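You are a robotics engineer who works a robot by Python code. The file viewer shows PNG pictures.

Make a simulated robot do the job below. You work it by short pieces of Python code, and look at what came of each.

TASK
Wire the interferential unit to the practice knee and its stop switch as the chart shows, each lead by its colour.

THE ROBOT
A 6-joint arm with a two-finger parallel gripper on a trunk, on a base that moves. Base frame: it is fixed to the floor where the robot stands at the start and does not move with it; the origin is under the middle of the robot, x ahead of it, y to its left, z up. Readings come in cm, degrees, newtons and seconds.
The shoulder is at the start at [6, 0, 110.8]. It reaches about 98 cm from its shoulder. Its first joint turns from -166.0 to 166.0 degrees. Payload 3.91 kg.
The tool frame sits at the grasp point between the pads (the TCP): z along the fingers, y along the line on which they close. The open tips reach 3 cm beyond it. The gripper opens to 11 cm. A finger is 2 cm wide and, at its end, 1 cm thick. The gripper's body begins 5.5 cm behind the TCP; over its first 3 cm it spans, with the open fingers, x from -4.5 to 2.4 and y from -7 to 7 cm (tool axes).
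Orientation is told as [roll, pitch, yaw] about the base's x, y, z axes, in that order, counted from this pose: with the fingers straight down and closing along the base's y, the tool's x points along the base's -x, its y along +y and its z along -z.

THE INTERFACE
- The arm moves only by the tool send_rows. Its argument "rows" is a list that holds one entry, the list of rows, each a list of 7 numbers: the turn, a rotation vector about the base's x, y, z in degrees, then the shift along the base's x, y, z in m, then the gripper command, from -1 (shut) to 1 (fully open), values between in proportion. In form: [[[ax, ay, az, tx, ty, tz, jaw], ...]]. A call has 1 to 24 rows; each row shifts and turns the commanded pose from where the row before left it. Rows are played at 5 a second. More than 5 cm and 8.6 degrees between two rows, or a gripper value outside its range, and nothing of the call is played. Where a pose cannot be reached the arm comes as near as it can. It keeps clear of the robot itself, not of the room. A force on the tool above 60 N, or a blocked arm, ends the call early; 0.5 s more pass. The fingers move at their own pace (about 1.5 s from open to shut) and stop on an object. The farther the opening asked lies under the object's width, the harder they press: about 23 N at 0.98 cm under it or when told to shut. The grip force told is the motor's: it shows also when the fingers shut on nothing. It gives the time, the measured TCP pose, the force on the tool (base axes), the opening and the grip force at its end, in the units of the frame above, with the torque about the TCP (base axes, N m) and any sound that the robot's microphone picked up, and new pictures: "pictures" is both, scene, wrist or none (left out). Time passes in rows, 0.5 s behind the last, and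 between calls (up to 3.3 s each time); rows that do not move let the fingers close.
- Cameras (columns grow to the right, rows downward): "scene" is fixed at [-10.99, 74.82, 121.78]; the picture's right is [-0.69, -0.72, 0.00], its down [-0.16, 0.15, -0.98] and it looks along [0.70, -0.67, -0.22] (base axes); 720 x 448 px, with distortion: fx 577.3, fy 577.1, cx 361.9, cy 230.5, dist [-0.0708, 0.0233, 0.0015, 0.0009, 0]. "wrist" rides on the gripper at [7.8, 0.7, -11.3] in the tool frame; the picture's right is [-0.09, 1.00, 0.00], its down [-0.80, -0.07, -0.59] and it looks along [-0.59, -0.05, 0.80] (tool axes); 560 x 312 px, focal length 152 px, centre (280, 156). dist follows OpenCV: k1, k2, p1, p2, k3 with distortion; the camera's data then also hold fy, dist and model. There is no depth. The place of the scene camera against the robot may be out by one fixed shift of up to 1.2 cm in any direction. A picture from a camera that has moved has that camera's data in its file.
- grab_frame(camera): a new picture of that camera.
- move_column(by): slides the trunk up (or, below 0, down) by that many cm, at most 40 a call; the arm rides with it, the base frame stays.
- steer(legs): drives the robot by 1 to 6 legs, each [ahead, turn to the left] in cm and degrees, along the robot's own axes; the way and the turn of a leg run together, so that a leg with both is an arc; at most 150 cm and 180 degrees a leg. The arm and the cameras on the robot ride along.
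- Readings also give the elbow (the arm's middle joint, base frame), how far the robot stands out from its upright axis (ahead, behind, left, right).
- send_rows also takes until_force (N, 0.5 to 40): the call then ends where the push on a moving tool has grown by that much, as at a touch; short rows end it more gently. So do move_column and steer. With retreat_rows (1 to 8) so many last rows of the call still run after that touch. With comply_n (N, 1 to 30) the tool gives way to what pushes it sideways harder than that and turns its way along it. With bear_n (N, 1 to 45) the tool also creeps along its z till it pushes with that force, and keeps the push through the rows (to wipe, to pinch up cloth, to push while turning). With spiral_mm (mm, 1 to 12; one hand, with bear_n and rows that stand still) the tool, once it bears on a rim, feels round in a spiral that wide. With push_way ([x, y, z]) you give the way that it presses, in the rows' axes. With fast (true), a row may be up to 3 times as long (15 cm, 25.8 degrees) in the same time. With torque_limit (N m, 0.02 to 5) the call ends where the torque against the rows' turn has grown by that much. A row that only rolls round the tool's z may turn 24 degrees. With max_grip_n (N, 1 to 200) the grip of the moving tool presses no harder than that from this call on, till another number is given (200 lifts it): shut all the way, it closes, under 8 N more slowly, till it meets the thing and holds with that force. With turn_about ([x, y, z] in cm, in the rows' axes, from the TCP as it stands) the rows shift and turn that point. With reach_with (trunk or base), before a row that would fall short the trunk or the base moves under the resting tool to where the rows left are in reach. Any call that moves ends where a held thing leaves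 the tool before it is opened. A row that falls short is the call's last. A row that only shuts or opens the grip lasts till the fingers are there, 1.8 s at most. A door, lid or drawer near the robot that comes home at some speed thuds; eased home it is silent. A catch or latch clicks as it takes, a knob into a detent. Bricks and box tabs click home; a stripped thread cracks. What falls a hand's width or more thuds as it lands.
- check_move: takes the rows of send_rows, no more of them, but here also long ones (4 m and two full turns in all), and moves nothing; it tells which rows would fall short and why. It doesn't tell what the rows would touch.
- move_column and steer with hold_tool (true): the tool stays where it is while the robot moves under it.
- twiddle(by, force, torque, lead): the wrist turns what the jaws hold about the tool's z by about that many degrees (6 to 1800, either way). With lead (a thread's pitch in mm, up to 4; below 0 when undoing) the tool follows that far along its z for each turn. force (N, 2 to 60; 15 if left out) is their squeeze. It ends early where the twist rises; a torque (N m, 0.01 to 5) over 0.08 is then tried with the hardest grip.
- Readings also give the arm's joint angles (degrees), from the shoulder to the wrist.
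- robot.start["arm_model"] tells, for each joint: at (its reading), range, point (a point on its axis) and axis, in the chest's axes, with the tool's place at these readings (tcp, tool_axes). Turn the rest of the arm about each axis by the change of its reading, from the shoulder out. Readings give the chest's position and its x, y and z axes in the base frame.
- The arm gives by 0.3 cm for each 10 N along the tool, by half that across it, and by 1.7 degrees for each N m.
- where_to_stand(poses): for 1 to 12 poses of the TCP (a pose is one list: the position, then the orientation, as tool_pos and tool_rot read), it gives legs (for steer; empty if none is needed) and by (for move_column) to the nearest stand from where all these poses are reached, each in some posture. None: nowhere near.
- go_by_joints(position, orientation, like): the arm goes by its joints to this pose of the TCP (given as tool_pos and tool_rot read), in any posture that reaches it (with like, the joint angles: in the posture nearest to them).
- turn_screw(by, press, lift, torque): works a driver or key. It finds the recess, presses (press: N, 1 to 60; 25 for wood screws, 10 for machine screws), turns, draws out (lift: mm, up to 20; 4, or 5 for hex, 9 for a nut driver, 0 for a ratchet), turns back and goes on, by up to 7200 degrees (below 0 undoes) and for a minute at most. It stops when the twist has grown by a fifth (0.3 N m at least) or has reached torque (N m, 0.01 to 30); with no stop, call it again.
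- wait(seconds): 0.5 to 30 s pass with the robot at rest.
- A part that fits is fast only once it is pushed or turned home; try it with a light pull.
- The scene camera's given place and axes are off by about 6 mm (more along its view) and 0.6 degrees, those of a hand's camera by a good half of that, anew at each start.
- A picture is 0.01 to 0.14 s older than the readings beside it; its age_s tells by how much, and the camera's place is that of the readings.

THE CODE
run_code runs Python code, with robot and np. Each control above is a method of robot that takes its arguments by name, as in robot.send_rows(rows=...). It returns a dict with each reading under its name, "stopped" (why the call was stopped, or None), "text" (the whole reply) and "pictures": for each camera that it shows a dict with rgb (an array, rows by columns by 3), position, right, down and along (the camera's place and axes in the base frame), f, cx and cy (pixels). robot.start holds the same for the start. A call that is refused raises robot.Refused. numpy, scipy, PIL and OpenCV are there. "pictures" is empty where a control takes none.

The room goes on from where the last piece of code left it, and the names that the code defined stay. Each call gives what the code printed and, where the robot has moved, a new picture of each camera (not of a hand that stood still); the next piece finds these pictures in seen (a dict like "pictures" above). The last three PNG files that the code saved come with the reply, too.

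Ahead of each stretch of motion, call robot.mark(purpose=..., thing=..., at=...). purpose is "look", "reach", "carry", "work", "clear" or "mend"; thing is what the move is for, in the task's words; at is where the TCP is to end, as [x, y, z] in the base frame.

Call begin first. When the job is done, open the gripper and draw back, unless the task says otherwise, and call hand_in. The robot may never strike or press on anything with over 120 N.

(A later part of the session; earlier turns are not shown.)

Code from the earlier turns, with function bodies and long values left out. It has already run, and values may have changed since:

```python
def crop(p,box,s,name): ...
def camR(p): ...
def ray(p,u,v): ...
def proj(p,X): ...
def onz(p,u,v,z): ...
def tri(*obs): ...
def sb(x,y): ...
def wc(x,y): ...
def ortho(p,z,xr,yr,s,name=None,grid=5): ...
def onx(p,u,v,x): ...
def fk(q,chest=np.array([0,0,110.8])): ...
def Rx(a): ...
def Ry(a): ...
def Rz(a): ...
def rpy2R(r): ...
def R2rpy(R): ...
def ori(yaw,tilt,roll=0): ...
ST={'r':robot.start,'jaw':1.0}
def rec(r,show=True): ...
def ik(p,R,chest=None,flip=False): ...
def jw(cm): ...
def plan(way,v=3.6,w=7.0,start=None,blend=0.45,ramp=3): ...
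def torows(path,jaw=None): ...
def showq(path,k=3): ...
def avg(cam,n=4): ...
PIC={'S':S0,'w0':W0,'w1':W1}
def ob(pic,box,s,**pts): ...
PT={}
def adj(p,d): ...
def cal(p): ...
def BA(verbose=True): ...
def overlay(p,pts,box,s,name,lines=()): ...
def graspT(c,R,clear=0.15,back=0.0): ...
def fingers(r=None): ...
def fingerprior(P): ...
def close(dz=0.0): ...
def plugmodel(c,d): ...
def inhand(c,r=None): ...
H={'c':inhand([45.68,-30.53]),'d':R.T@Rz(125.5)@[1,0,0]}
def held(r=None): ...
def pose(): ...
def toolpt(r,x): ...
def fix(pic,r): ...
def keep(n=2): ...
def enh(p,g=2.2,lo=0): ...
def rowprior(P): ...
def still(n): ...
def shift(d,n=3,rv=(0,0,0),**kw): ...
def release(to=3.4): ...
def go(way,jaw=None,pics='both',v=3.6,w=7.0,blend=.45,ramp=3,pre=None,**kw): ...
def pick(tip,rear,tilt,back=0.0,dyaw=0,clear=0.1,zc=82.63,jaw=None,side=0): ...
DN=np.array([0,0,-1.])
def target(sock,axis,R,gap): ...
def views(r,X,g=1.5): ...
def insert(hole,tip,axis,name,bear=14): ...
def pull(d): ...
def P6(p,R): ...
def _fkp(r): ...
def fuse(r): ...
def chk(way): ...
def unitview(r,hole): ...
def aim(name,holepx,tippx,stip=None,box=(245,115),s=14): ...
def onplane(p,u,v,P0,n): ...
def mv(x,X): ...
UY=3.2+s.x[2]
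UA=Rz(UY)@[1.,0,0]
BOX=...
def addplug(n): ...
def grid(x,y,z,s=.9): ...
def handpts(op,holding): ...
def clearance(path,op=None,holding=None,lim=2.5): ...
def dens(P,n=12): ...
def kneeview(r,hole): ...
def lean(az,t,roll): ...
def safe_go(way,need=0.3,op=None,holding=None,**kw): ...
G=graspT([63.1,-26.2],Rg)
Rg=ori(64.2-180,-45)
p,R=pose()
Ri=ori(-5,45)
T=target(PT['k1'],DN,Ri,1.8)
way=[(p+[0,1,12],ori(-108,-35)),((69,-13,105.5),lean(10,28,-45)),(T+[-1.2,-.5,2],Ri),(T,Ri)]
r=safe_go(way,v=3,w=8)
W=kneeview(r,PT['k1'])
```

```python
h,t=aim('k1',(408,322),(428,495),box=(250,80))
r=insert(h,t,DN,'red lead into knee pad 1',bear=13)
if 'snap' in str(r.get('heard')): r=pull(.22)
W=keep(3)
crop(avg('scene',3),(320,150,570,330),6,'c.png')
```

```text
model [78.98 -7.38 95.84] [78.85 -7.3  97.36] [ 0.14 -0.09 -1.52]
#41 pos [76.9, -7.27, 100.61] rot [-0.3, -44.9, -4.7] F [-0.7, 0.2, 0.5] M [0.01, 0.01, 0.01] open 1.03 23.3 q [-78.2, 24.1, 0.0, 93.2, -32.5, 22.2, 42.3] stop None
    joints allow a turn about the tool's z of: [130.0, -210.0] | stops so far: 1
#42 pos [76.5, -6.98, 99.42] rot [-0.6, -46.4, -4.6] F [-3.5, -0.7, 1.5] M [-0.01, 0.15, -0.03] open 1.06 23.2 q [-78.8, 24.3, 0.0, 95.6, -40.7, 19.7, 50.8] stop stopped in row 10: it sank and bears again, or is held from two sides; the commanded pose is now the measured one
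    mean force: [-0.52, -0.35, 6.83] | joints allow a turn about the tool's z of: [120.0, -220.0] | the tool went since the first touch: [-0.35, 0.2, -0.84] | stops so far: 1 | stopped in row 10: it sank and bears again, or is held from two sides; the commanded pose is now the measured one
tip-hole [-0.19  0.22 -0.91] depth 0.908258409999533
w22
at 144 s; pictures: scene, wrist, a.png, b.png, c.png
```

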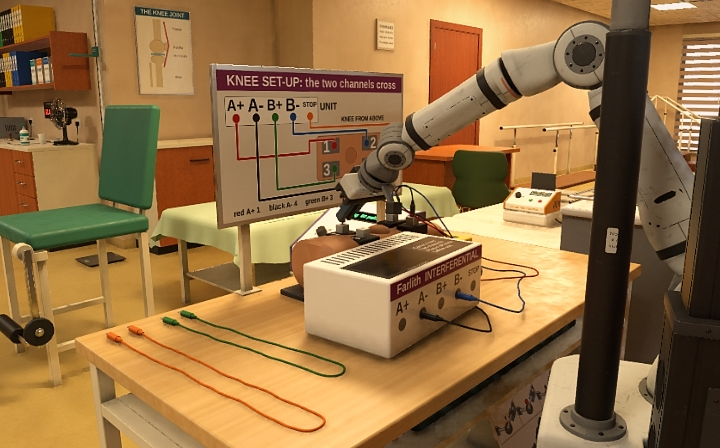

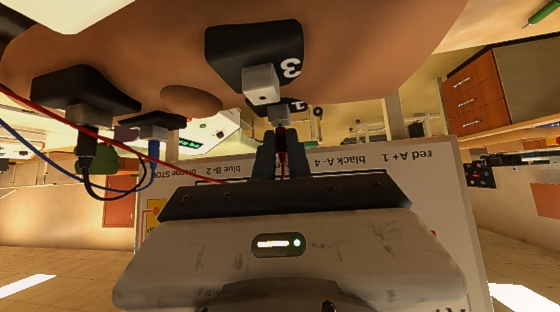

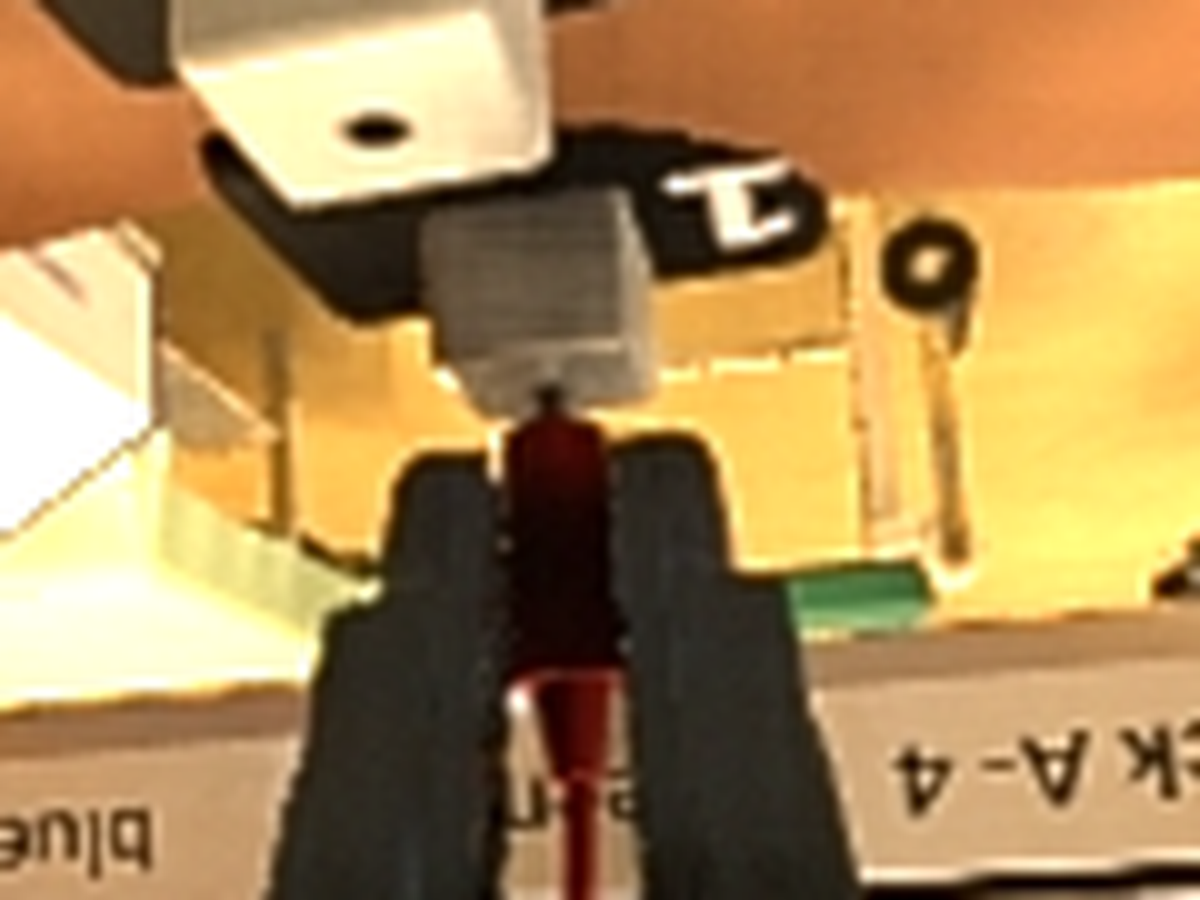

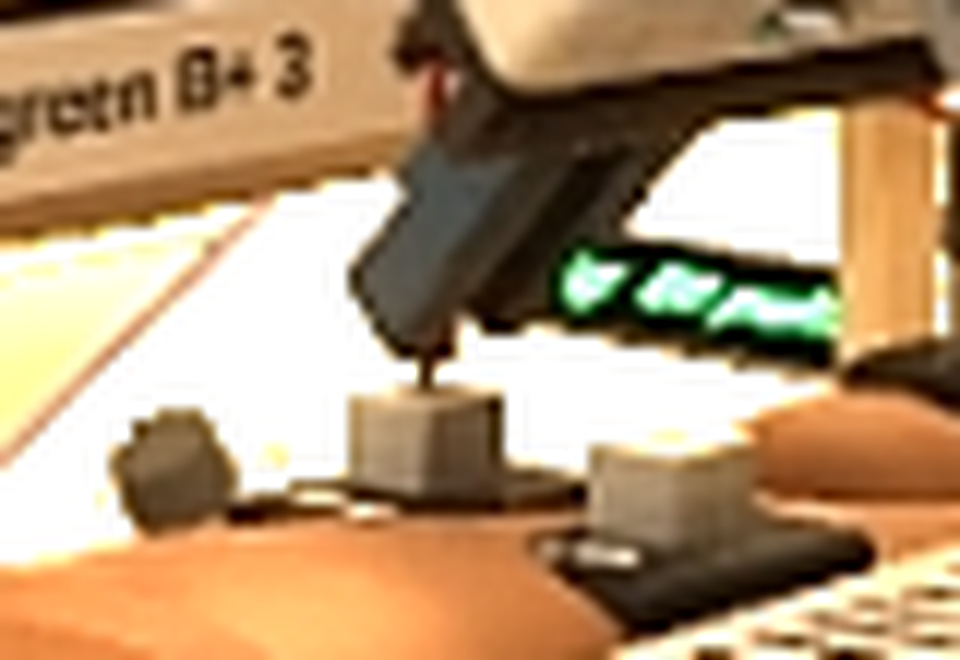

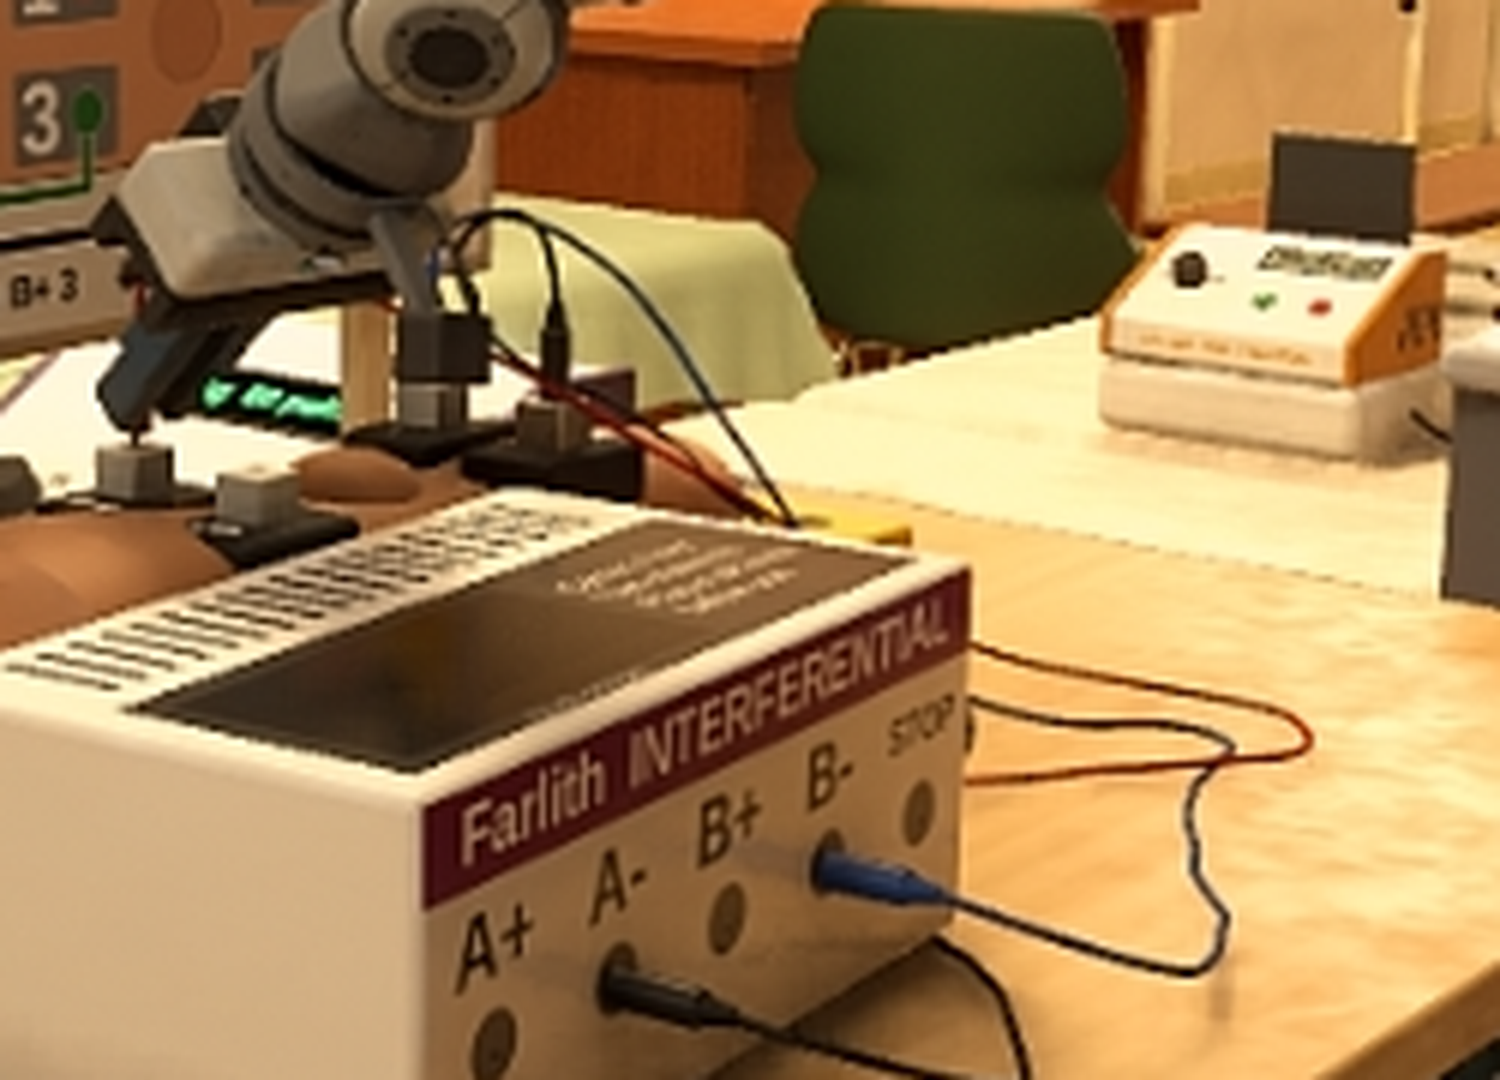

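```python
def press(d,uf=18,step=.12,side=(0,0,0)):
    n=int(np.ceil(d/step));rows=[[0,0,0,*map(float,(H['ax']*d+side)/n/100),-1]]*n+still(3)
    r=rec(robot.send_rows(rows=[rows],until_force=uf,pictures='both'))
    print('tip-hole',toolpt(r,H['tip'])-H['hole'],'depth',(toolpt(r,H['tip'])-H['hole'])@H['ax']);views(r,H['hole']);return r
r=press(.85,side=(-.05,0,0))
```

```text
#43 pos [76.59, -7.1, 99.37] rot [-0.4, -47.6, -4.5] F [-1.1, 0.2, 15.3] M [0.02, -0.29, 0.01] open 1.06 23.0 q [-78.7, 24.1, 0.0, 96.6, -44.8, 18.1, 54.8] stop None
    mean force: [-1.19, 0.78, 15.42] | joints allow a turn about the tool's z of: [120.0, -220.0] | stops so far: 1
tip-hole [-0.1   0.18 -0.94] depth 0.9441983419440589
at 147 s; pictures: scene, wrist, a.png, b.png
```

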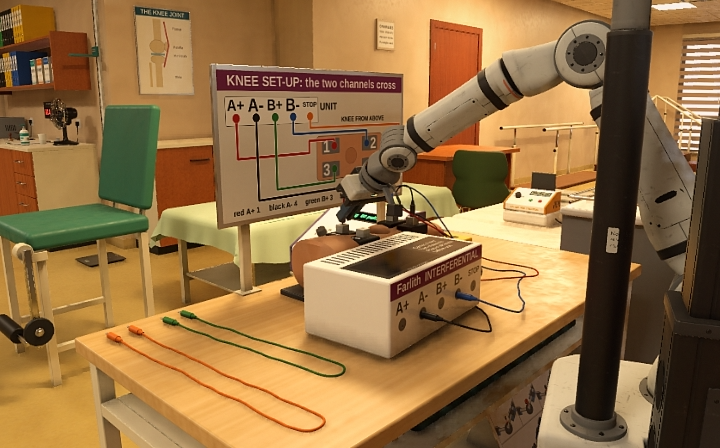

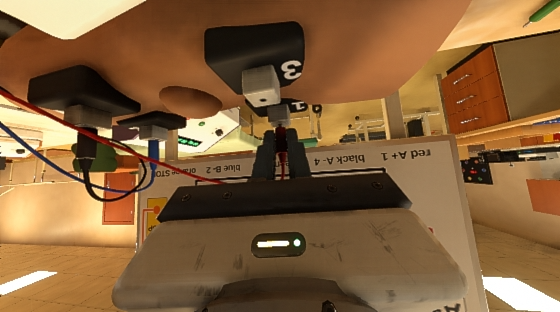

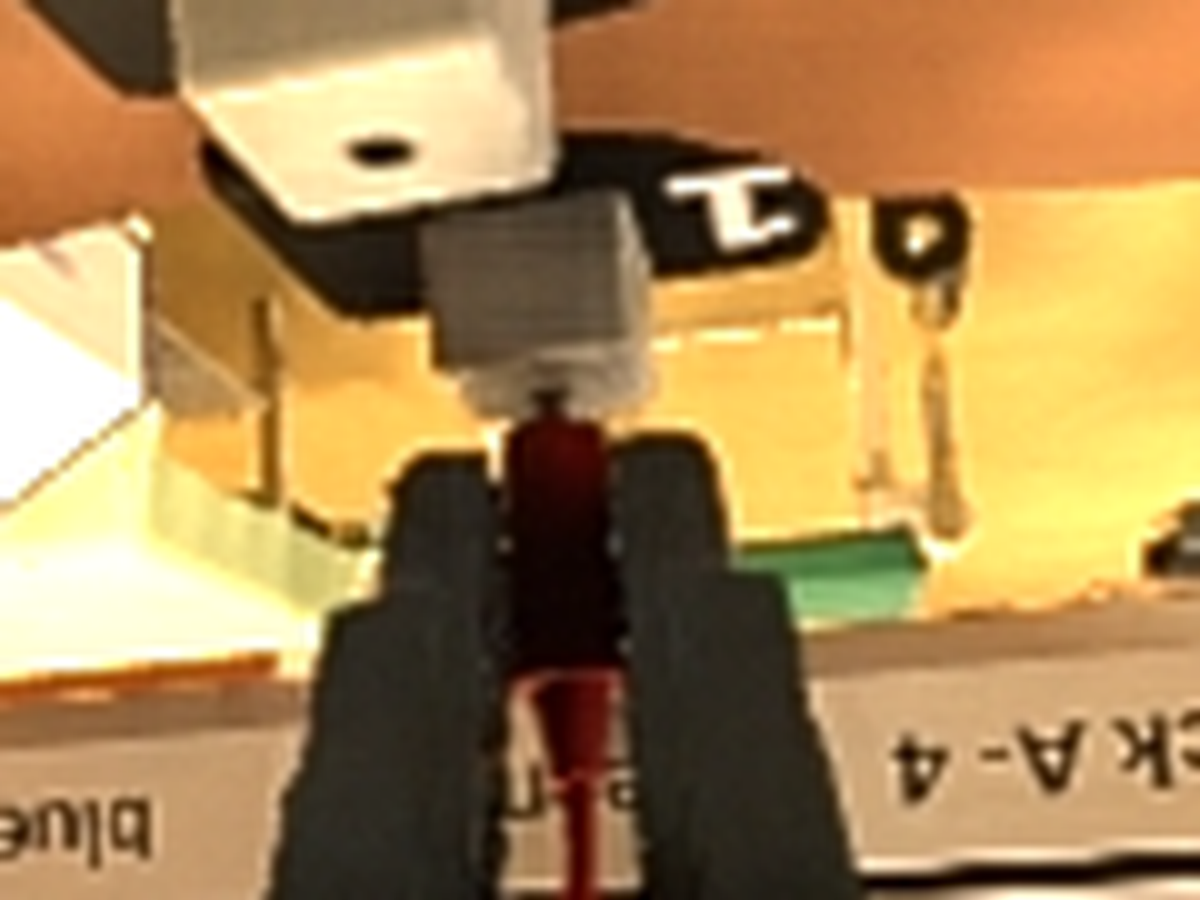

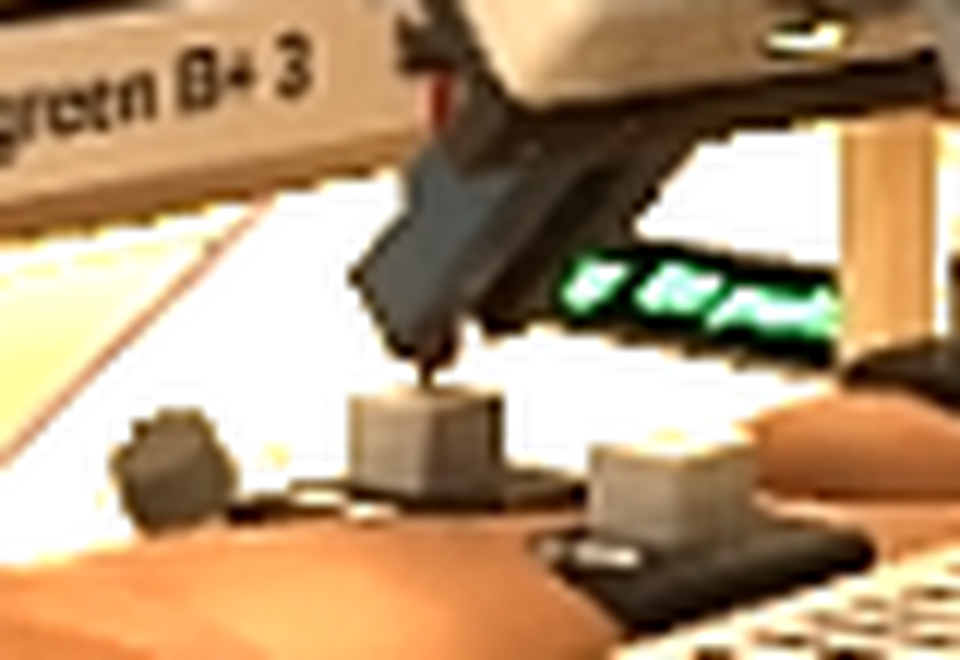

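```python
S=avg('scene',8);W=keep(6)
overlay(enh(S,1.6),[],(322,188,368,234),22,'a.png',[np.array([PT['k1'],PT['k1']+[0,0,6.5]])])
overlay(enh(S,1.6),[],(322,188,368,234),22,'b.png',held()+fingers())
overlay(enh(W,1.8),[],(255,100,310,180),13,'c.png',[np.array([H['hole'],H['hole']+[0,0,6.5]])]+held()[:3])
```

```text
w23
at 147 s; pictures: a.png, b.png, c.png
```

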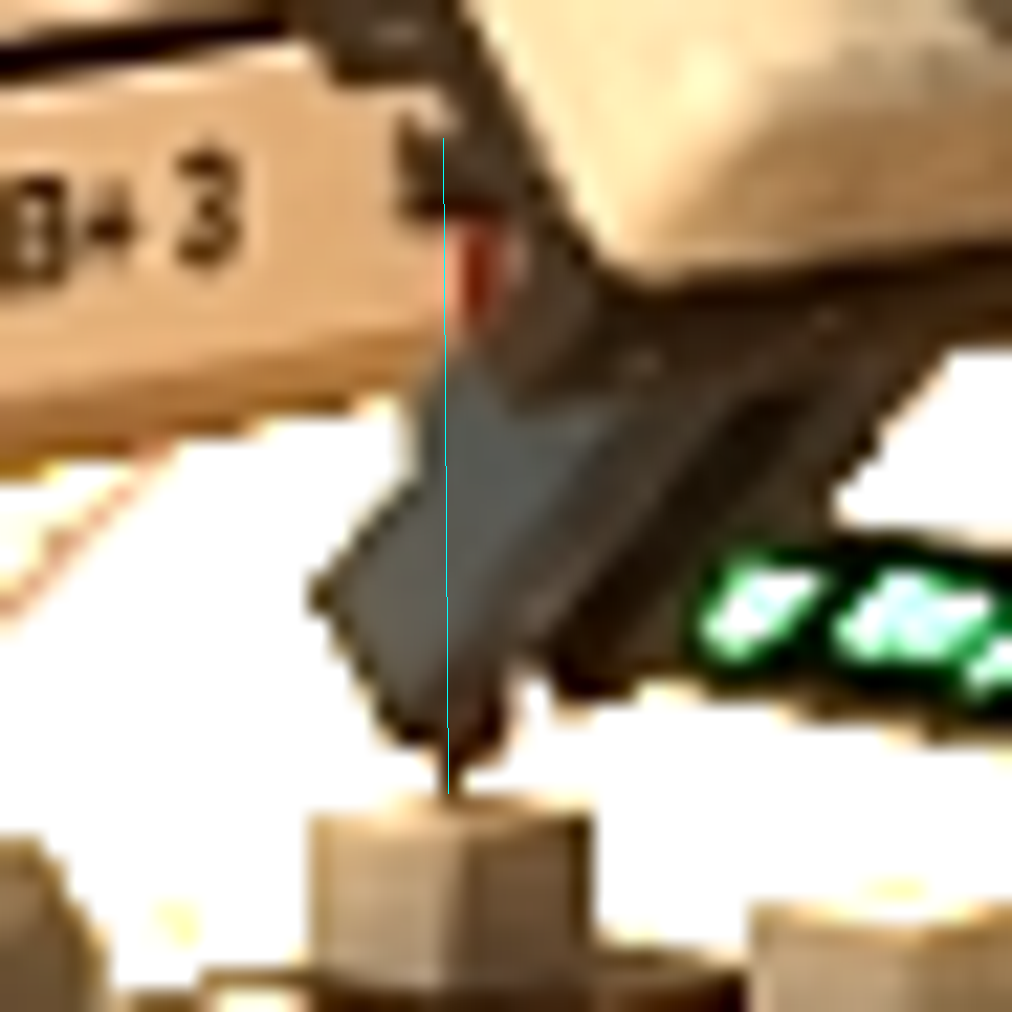

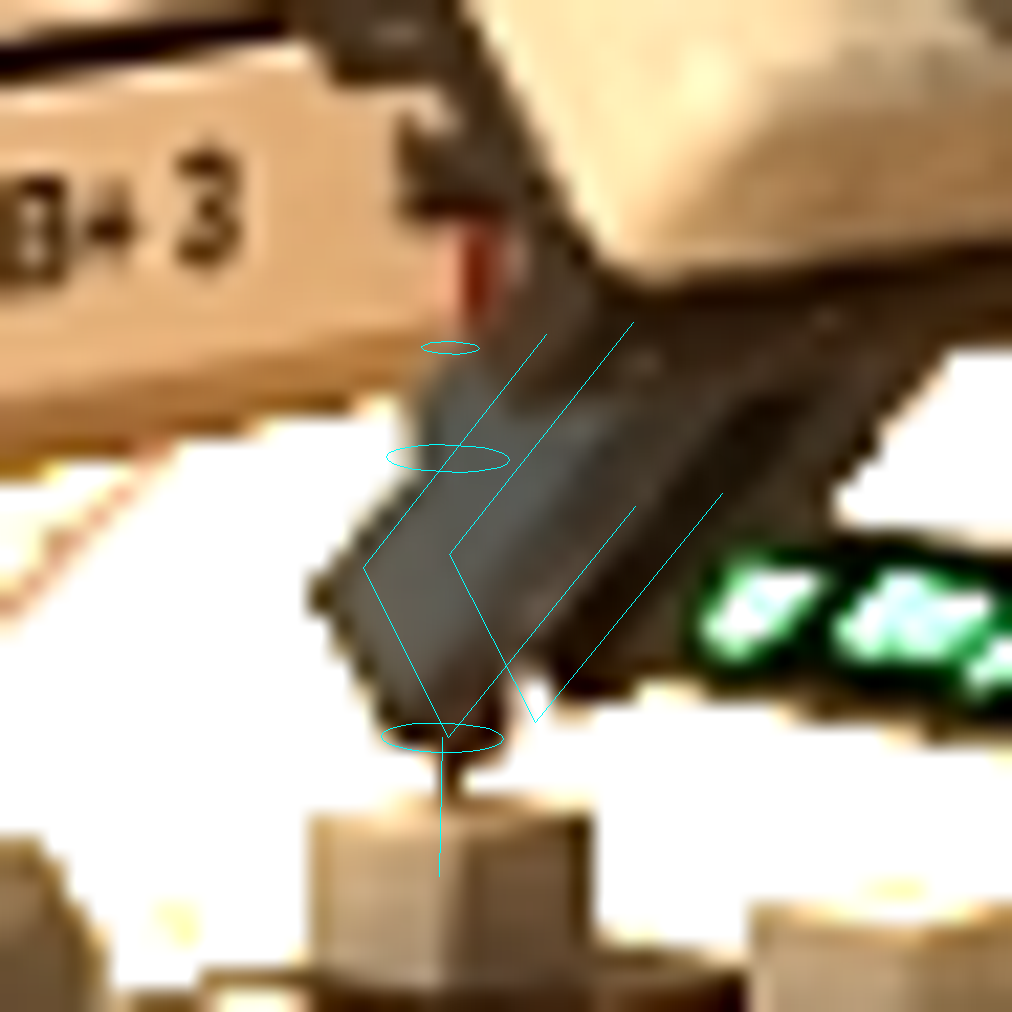

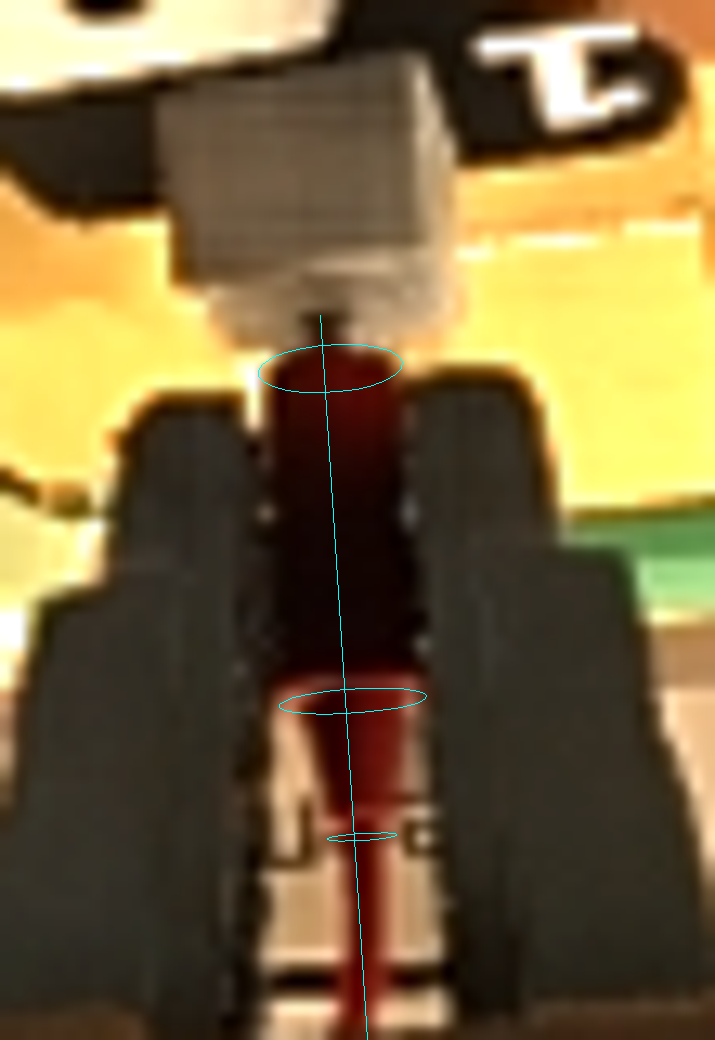

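```python
p,R=pose();ax=R[:,1]
rows=[[*map(float,ax*.8),0,0,-.0002,-1]]*5+still(3)
r=rec(robot.send_rows(rows=[rows],turn_about=list(map(float,H['hole']+[0,0,-1.0]-p)),pictures='both'))
print('tip-hole',toolpt(r,H['tip'])-H['hole']);views(r,H['hole'])
```

```text
#44 pos [76.7, -7.15, 99.01] rot [-0.5, -43.0, -4.3] F [1.0, -1.0, 8.6] M [-0.04, -0.12, -0.02] open 1.06 23.0 q [-78.4, 25.4, 0.0, 93.2, -31.4, 22.6, 41.4] stop None
    mean force: [0.79, -0.53, 8.77] | joints allow a turn about the tool's z of: [130.0, -210.0] | heard: snap | stops so far: 1
tip-hole [-0.22  0.15 -1.44]
at 148 s; pictures: scene, wrist, a.png, b.png
```

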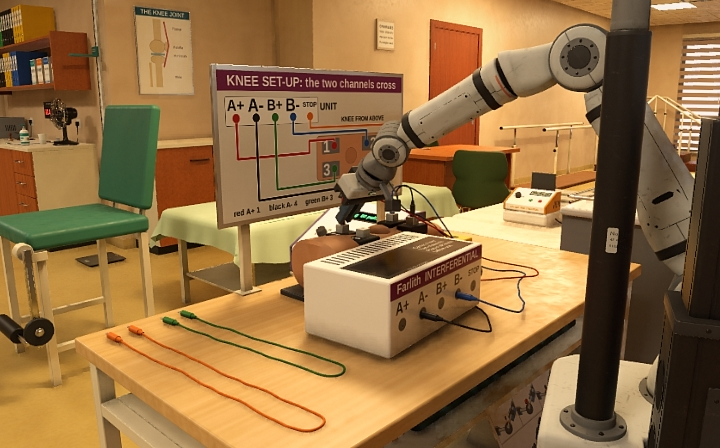

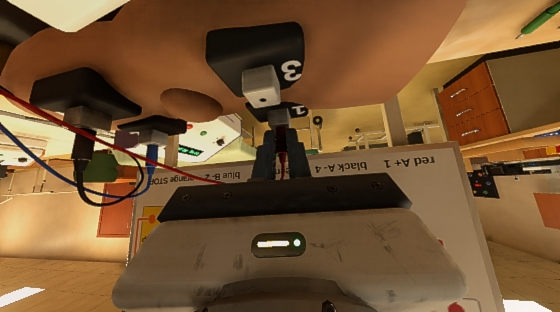

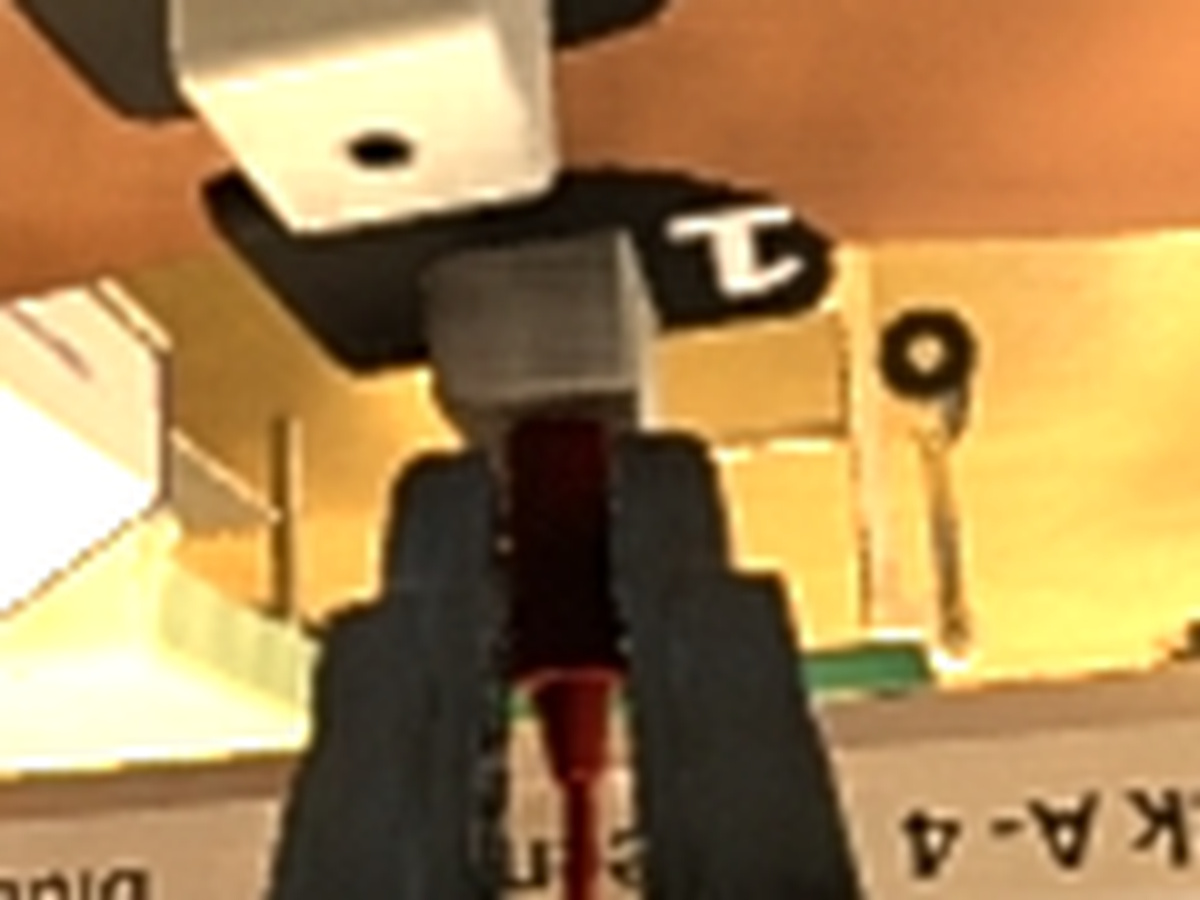

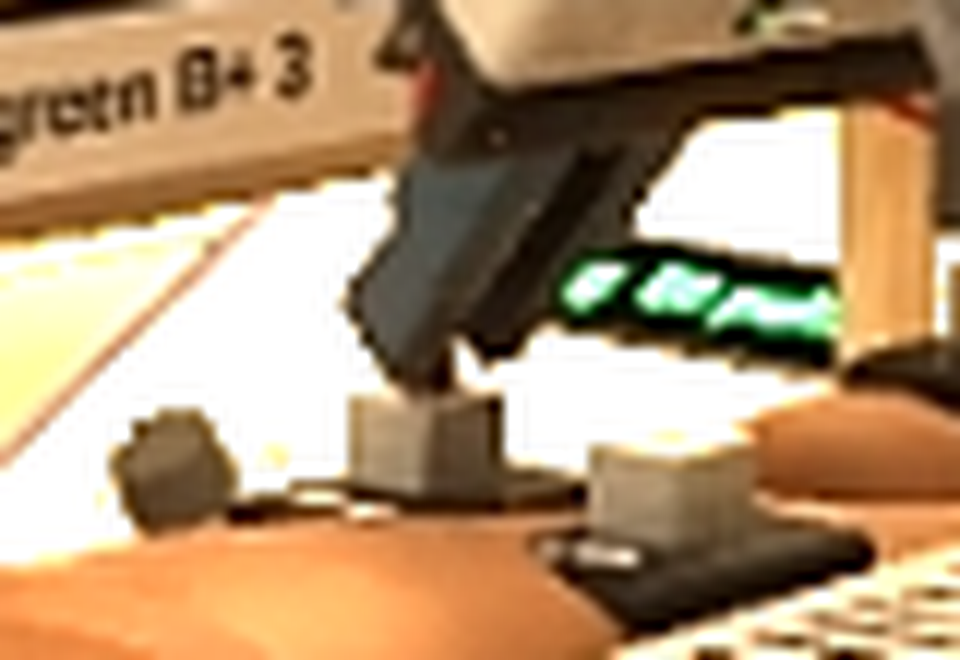

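```python
r=pull(.62)
ok=np.array(r['mean force'])@H['ax']>.5 and (toolpt(r,H['tip'])-H['hole'])@H['ax']>1.25
if ok:
    addplug('k1')
    p,R=pose();Rg=ori(85,14);G=graspT([58,-27],Rg)
    way=[(p+[-5.5,1,5.5],ori(-4,42)),((60,-14,106),ori(35,25)),(G+[0,-1,13],Rg)]
    robot.mark(purpose='reach',thing='red lead, second plug',at=list(map(float,G)))
    r=safe_go(way,op=3.2,holding=False,pre=3.2,v=3,w=8)
    W=keep(3)
    crop(W,(60,0,560,220),3.3,'a.png')
    ortho(cal(W),82.63,(48,70),(-42,-16),40,'b.png',2)
    crop(r['pictures']['scene'],(320,150,570,330),6,'c.png')
```

```text
#45 pos [76.84, -7.09, 98.96] rot [-0.6, -42.2, -4.4] F [-0.2, -0.3, -4.8] M [0.02, 0.1, -0.01] open 1.06 23.3 q [-78.3, 25.5, 0.0, 92.5, -29.4, 23.8, 39.3] stop None
    mean force: [-0.13, -0.31, -3.56] | joints allow a turn about the tool's z of: [130.0, -210.0] | stops so far: 1
pull N 3.56 depth 1.4928429013346545
0 [76.89 -7.17 98.97] [-78.  25.   0.  93. -29.  24.  39.]
4 [ 71.23  -6.75 104.02] [-79.  16.   0.  99. -21.  27.  30.]
8 [ 62.95 -12.25 105.44] [-68.   7.   0. 104.  16.  43. -34.]
12 [ 59.13 -20.2  102.73] [-56.  10.   0. 102.  21.  60. -77.]
16 [ 58.02 -28.07  98.58] [ -48.   17.    0.   98.   15.   68. -108.]
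17 [ 57.95 -28.6   98.3 ] [ -48.   18.    0.   97.   15.   69. -110.]
  near ('knee', 'finger') 1.8 at 0.0 span 0.0 1.0 of 17
  near ('k1', 'finger') 0.5 at 0.0 span 0.0 1.75 of 17
  near ('plug k1', 'finger') 0.7 at 1.8 span 0.0 2.75 of 17
every row is in reach 0.7155319328242811
#46 pos [57.86, -28.6, 98.53] rot [0.0, -14.1, 84.9] F [-1.2, 0.5, 0.4] M [0.0, -0.02, -0.04] open 3.15 0.0 q [-47.7, 18.1, 0.0, 97.0, 14.7, 69.1, -109.6] stop None
    joints allow a turn about the tool's z of: [280.0, -60.0] | stops so far: 1
w24
at 154 s; pictures: scene, wrist, a.png, b.png, c.png
```

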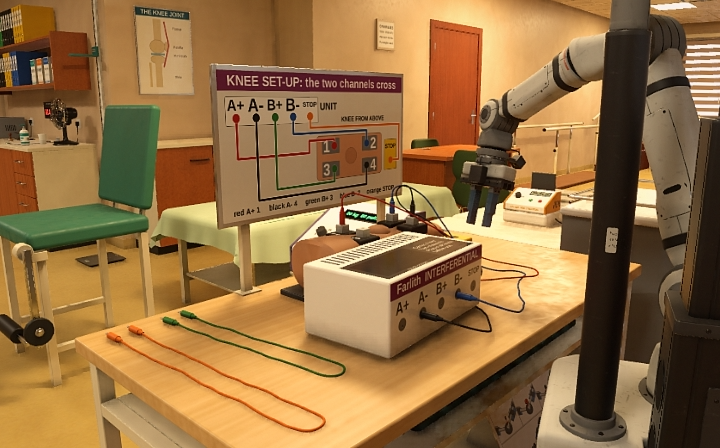

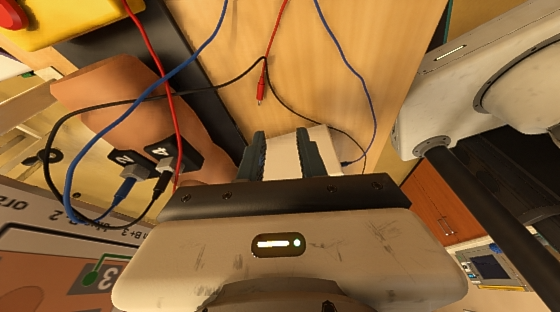

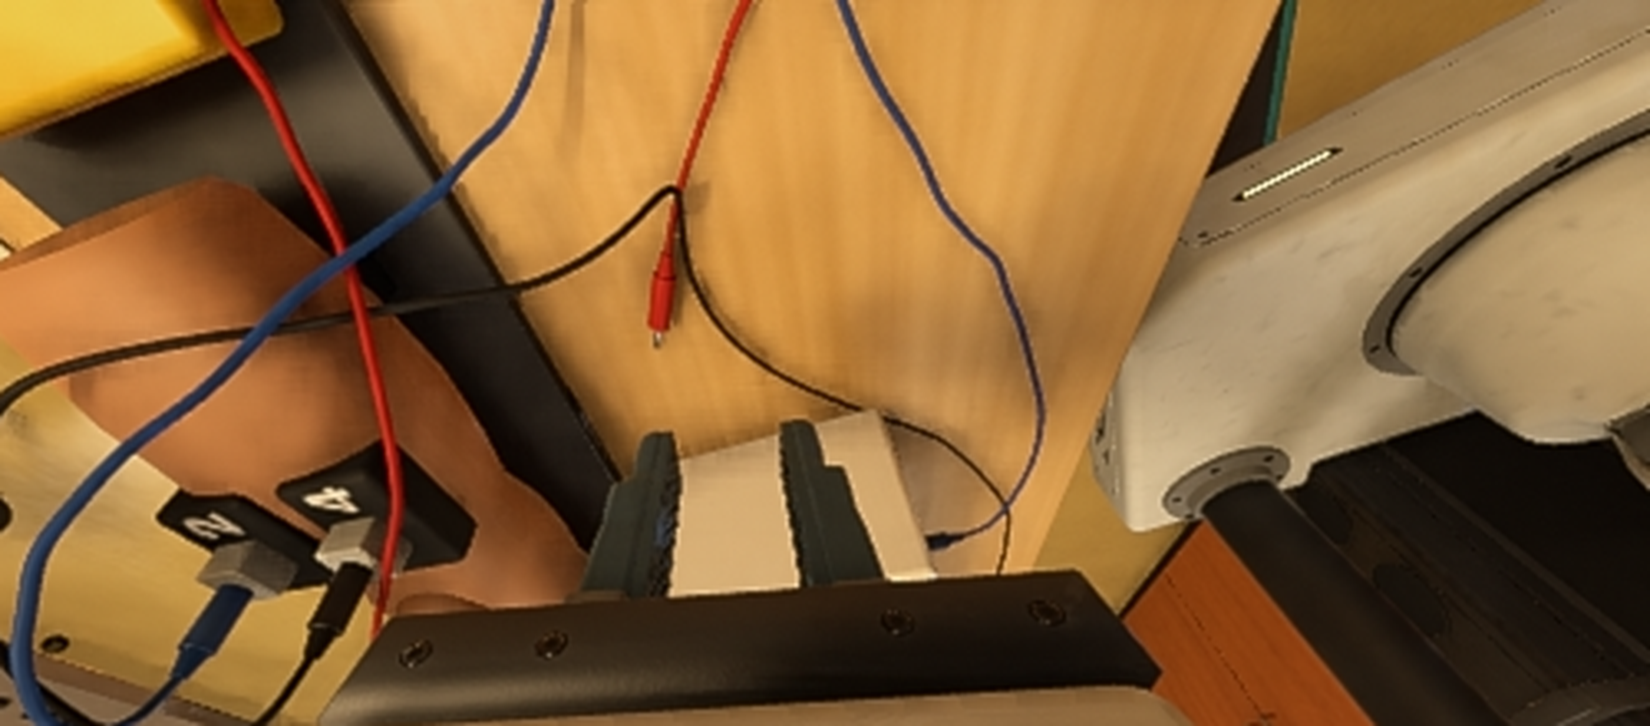

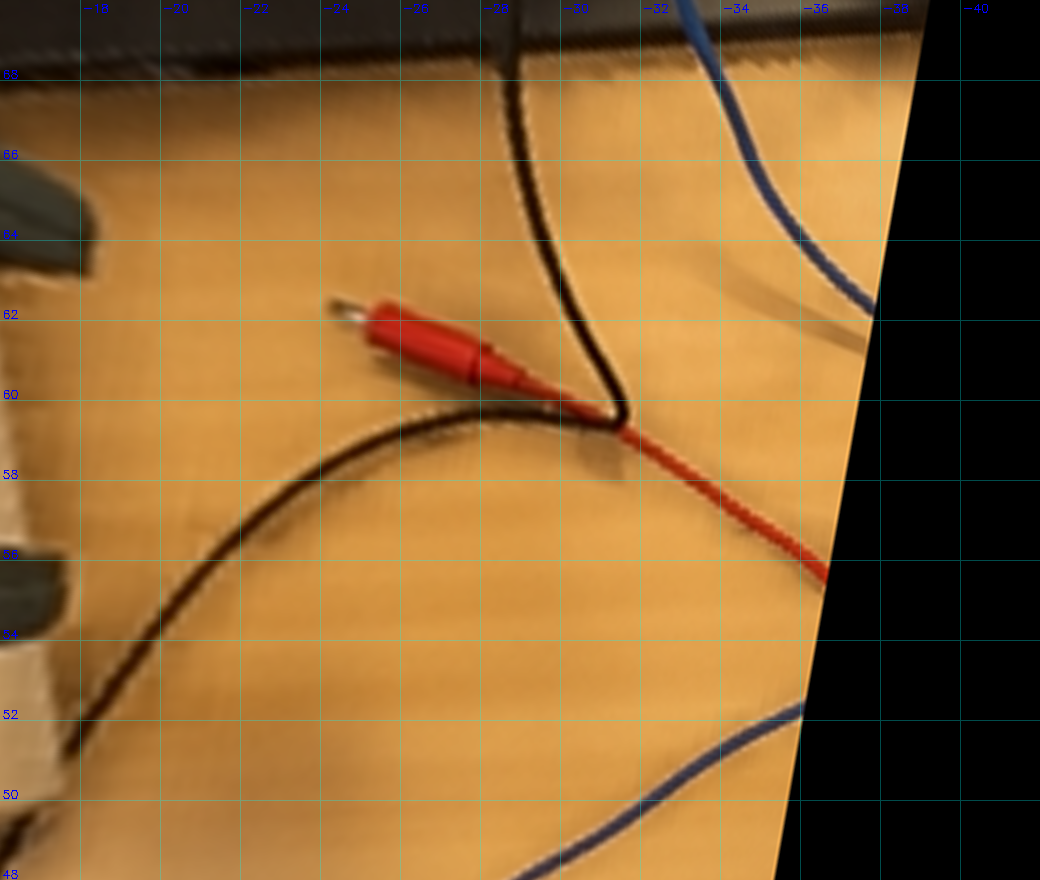

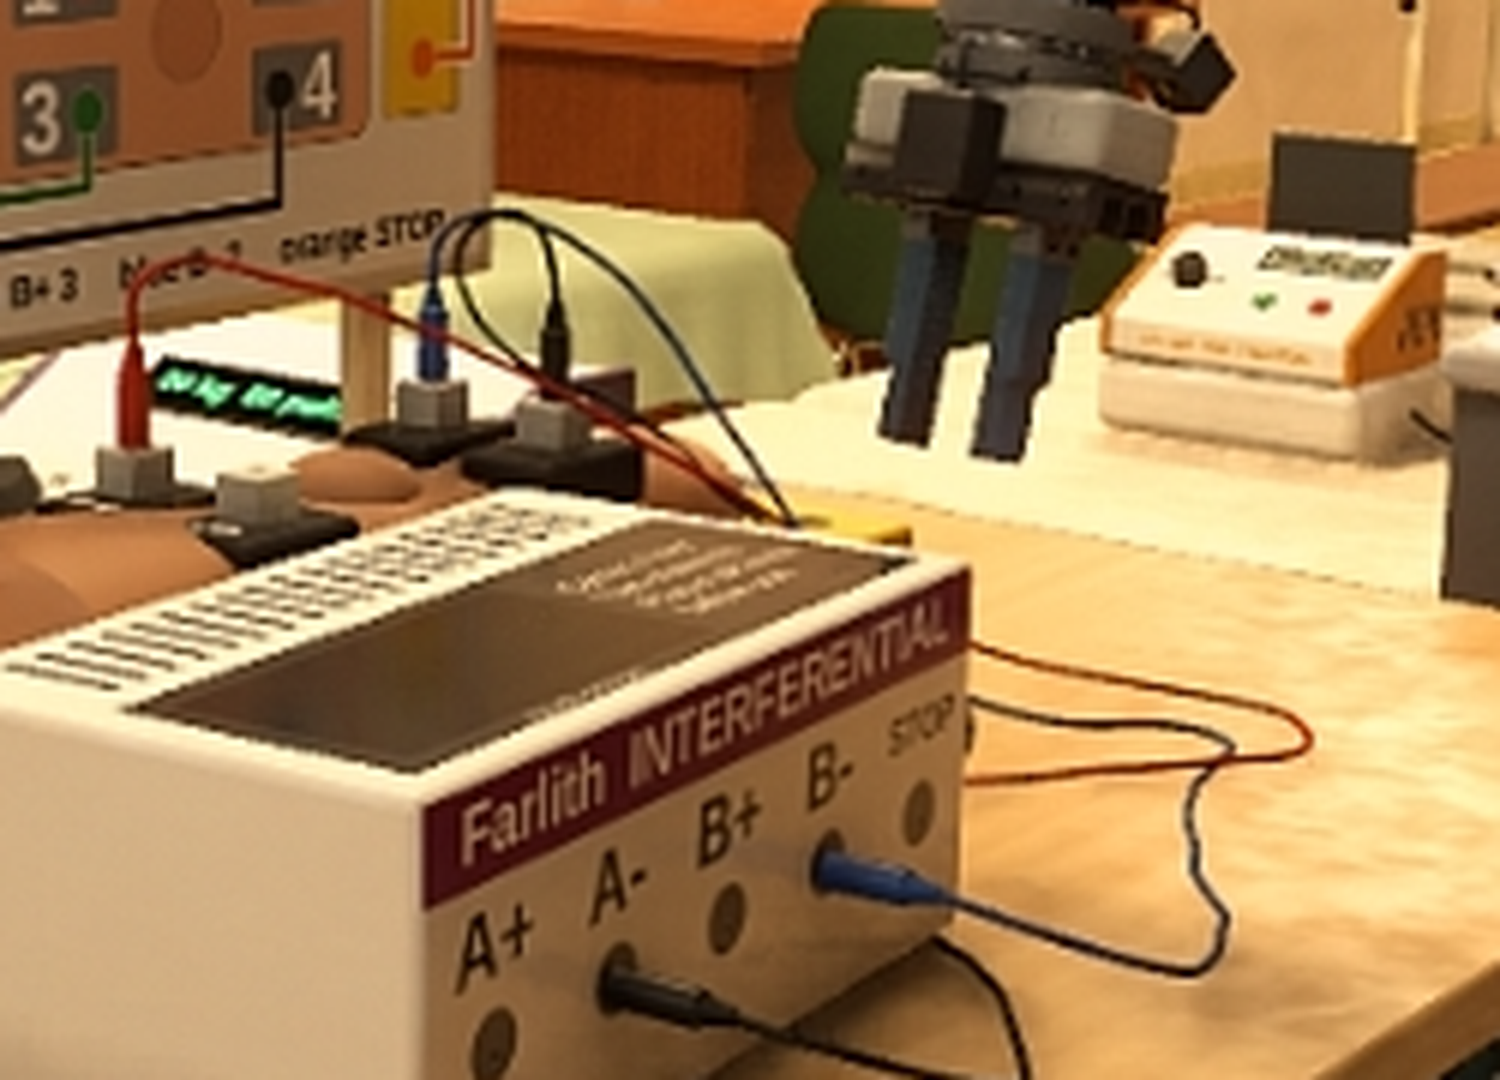

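```python
def down(tip,rear,tilt,back=0.0,clear=0.1,jaw=None,side=0,via=None,dyaw=0):
    tip=np.array(tip,float);rear=np.array(rear,float);d=(tip-rear);L=np.linalg.norm(d);d/=L;c=(tip+rear)/2-.15*d
    az=np.degrees(np.arctan2(d[1],d[0]))+dyaw;print('len',L,'az',az,'c',c);ST['pk']=(c,az)
    Rg=ori(az-(180 if tilt<0 else 0),tilt);G=graspT(c-back*d+side*np.array([-d[1],d[0]]),Rg,clear)
    way=([(G+[0,0,via],Rg)] if via else [])+[(G,Rg)]
    r=safe_go(way,need=0,v=1.8 if via else 1.3,jaw=jaw,op=None if jaw is None else (jaw+1)*5.5)
    W=keep();overlay(enh(W,1.3),[],(235,90,335,185),10,'a.png',plugmodel(np.r_[c,82.63],[*d,0]));return r
def grip():
    c,az=ST['pk'];r=close();p,R=pose()
    ct=R.T@(np.array([*c,82.63])-p);ct[1]=0;dd=R.T@Rz(az)@[1,0,0];dd[1]=0;dd/=np.linalg.norm(dd)
    H.update(c=ct,d=dd,tip=ct+dd*2.78);print(ct,dd)
    W=keep();overlay(enh(W,1.3),[],(245,100,325,180),11,'g.png',held());return r
r=down((62.4,-24.2),(60.45,-29.05),15,back=0,jaw=jw(2.2),side=-.22,via=4)
```

```text
len 5.22733201547405 az 68.0968219181609 c [ 61.37 -26.76]
0 [ 57.95 -28.61  98.51] [ -48.   18.    0.   97.   15.   69. -110.]
4 [ 59.47 -28.1   94.34] [ -48.   21.    0.   99.   16.   62. -104.]
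8 [ 61.3  -27.48  88.07] [-50.  26.   0. 102.  19.  52. -97.]
11 [ 61.32 -27.47  85.26] [-50.  29.   0. 104.  20.  48. -99.]
  near ('table', 'finger') 0.1 at 11.0 span 8.5 11.0 of 11
every row is in reach 0.09999999999999387
#47 pos [61.42, -27.33, 85.45] rot [-0.2, -15.1, 67.9] F [-0.7, -0.3, 7.0] M [0.07, 0.19, -0.05] open 2.29 0.3 q [-49.7, 28.7, 0.0, 103.3, 20.2, 48.4, -98.3] stop None
    joints allow a turn about the tool's z of: [270.0, -70.0] | stops so far: 1
w25
at 157 s; pictures: scene, wrist, a.png
```

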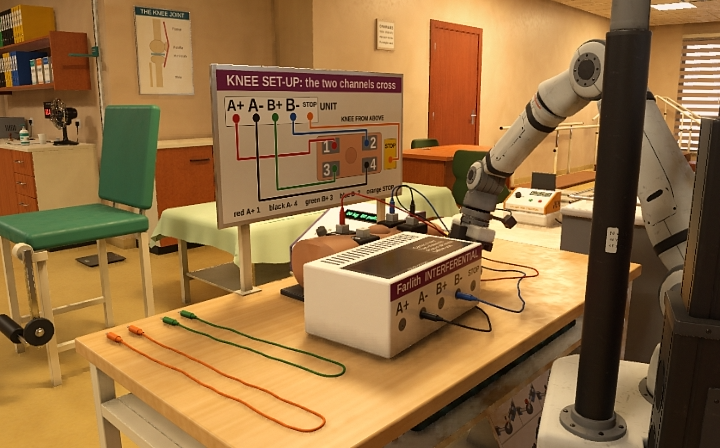

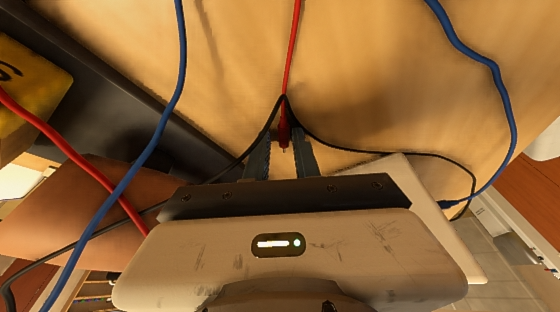

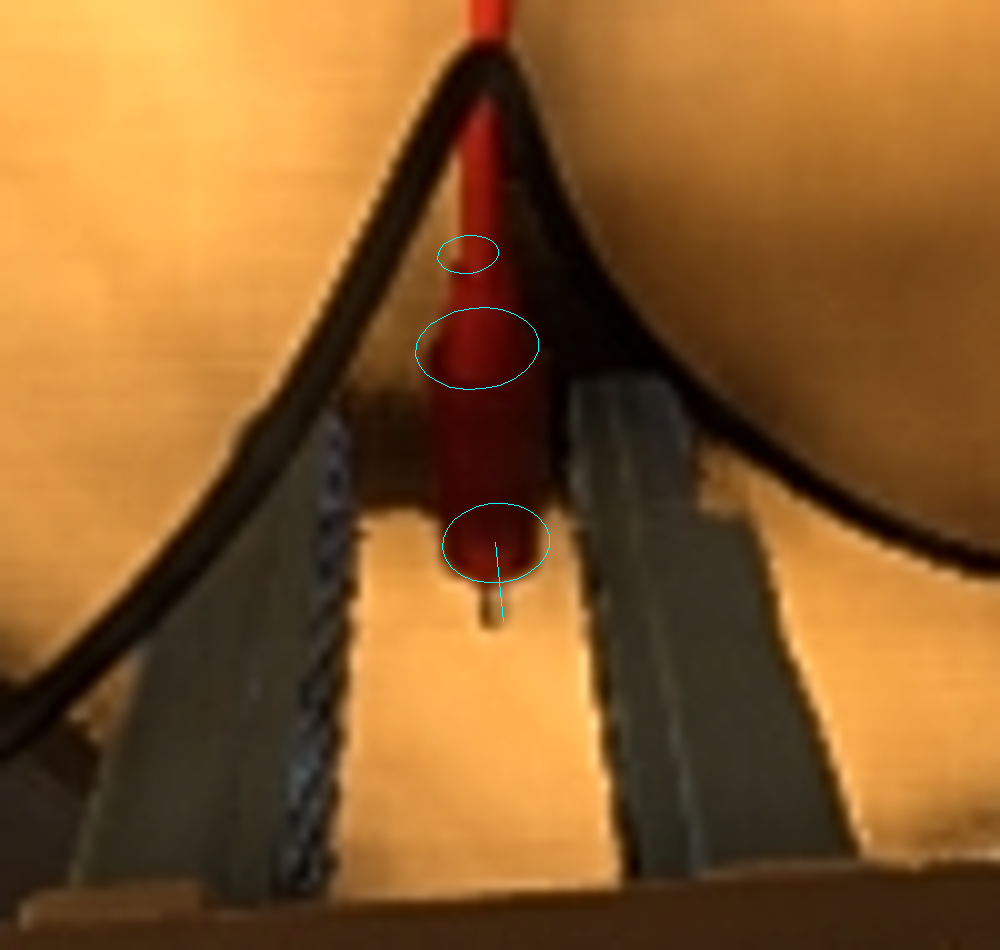

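```python
p,R=pose();d=Rz(68)@[1,0,0];mvv=-R[:,1]*.3+d*.1
rows=[[0,0,0,*map(float,(mvv+[0,0,.1])/100),jw(1.9)],[0,0,0,0,0,-.001,jw(1.6)],[0,0,0,0,0,0,-1],[0,0,0,0,0,0,-1]]
r=rec(robot.send_rows(rows=[rows],pictures='both'));ST['jaw']=-1
c,az=ST['pk'];p,R=pose()
ct=R.T@(np.array([*c,82.63])+.07*d-p);ct[1]=0;dd=R.T@d;dd[1]=0;dd/=np.linalg.norm(dd)
H.update(c=ct,d=dd,tip=ct+dd*2.78);print(ct,dd)
W=keep();overlay(enh(W,1.8),[],(245,100,325,180),11,'g.png',held())
Ri=ori(UY,16.5);T=target(PT['hAp'],UA,Ri,1.2)
chk([(p+[0,0,15],R),((48,-3,101),ori(35,15)),(T+[0,0,10],Ri),(T,Ri),(T+UA*3,Ri)])
```

```text
#48 pos [61.64, -27.43, 85.48] rot [0.1, -15.2, 67.8] F [-3.1, 0.3, 6.5] M [0.01, 0.2, -0.04] open 1.08 23.0 q [-49.6, 29.0, 0.0, 102.7, 20.3, 48.9, -98.3] stop None
    mean force: [-2.99, 0.25, 6.32] | joints allow a turn about the tool's z of: [270.0, -70.0] | stops so far: 1
[0.17 0.   2.87] [-0.96  0.    0.26]
w26
[ 61.64 -27.44  85.44] [-50.  29.   0. 103.  20.  49. -98.]
[ 61.64 -27.44 100.44] [-50.  20.   0.  92.  16.  68. -91.]
[ 48.  -3. 101.] [-84.  -3.   0. 120.   6.  49. -21.]
[40.84  9.44 99.69] [-111.   -2.    0.  121.  -13.   48.   43.]
[40.84  9.44 89.69] [-111.    6.    0.  130.  -18.   32.   50.]
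[43.8   9.91 89.69] [-109.    9.    0.  126.  -17.   32.   46.]
would fall short: row 4 (row 4: the arm would meet the robot's body; short by 0.3 cm and 0.0 degrees; another posture of the arm reaches the last pose; with reach_with the robot looks for a place from which the rows are in reach)
at 158 s; pictures: scene, wrist, g.png
```

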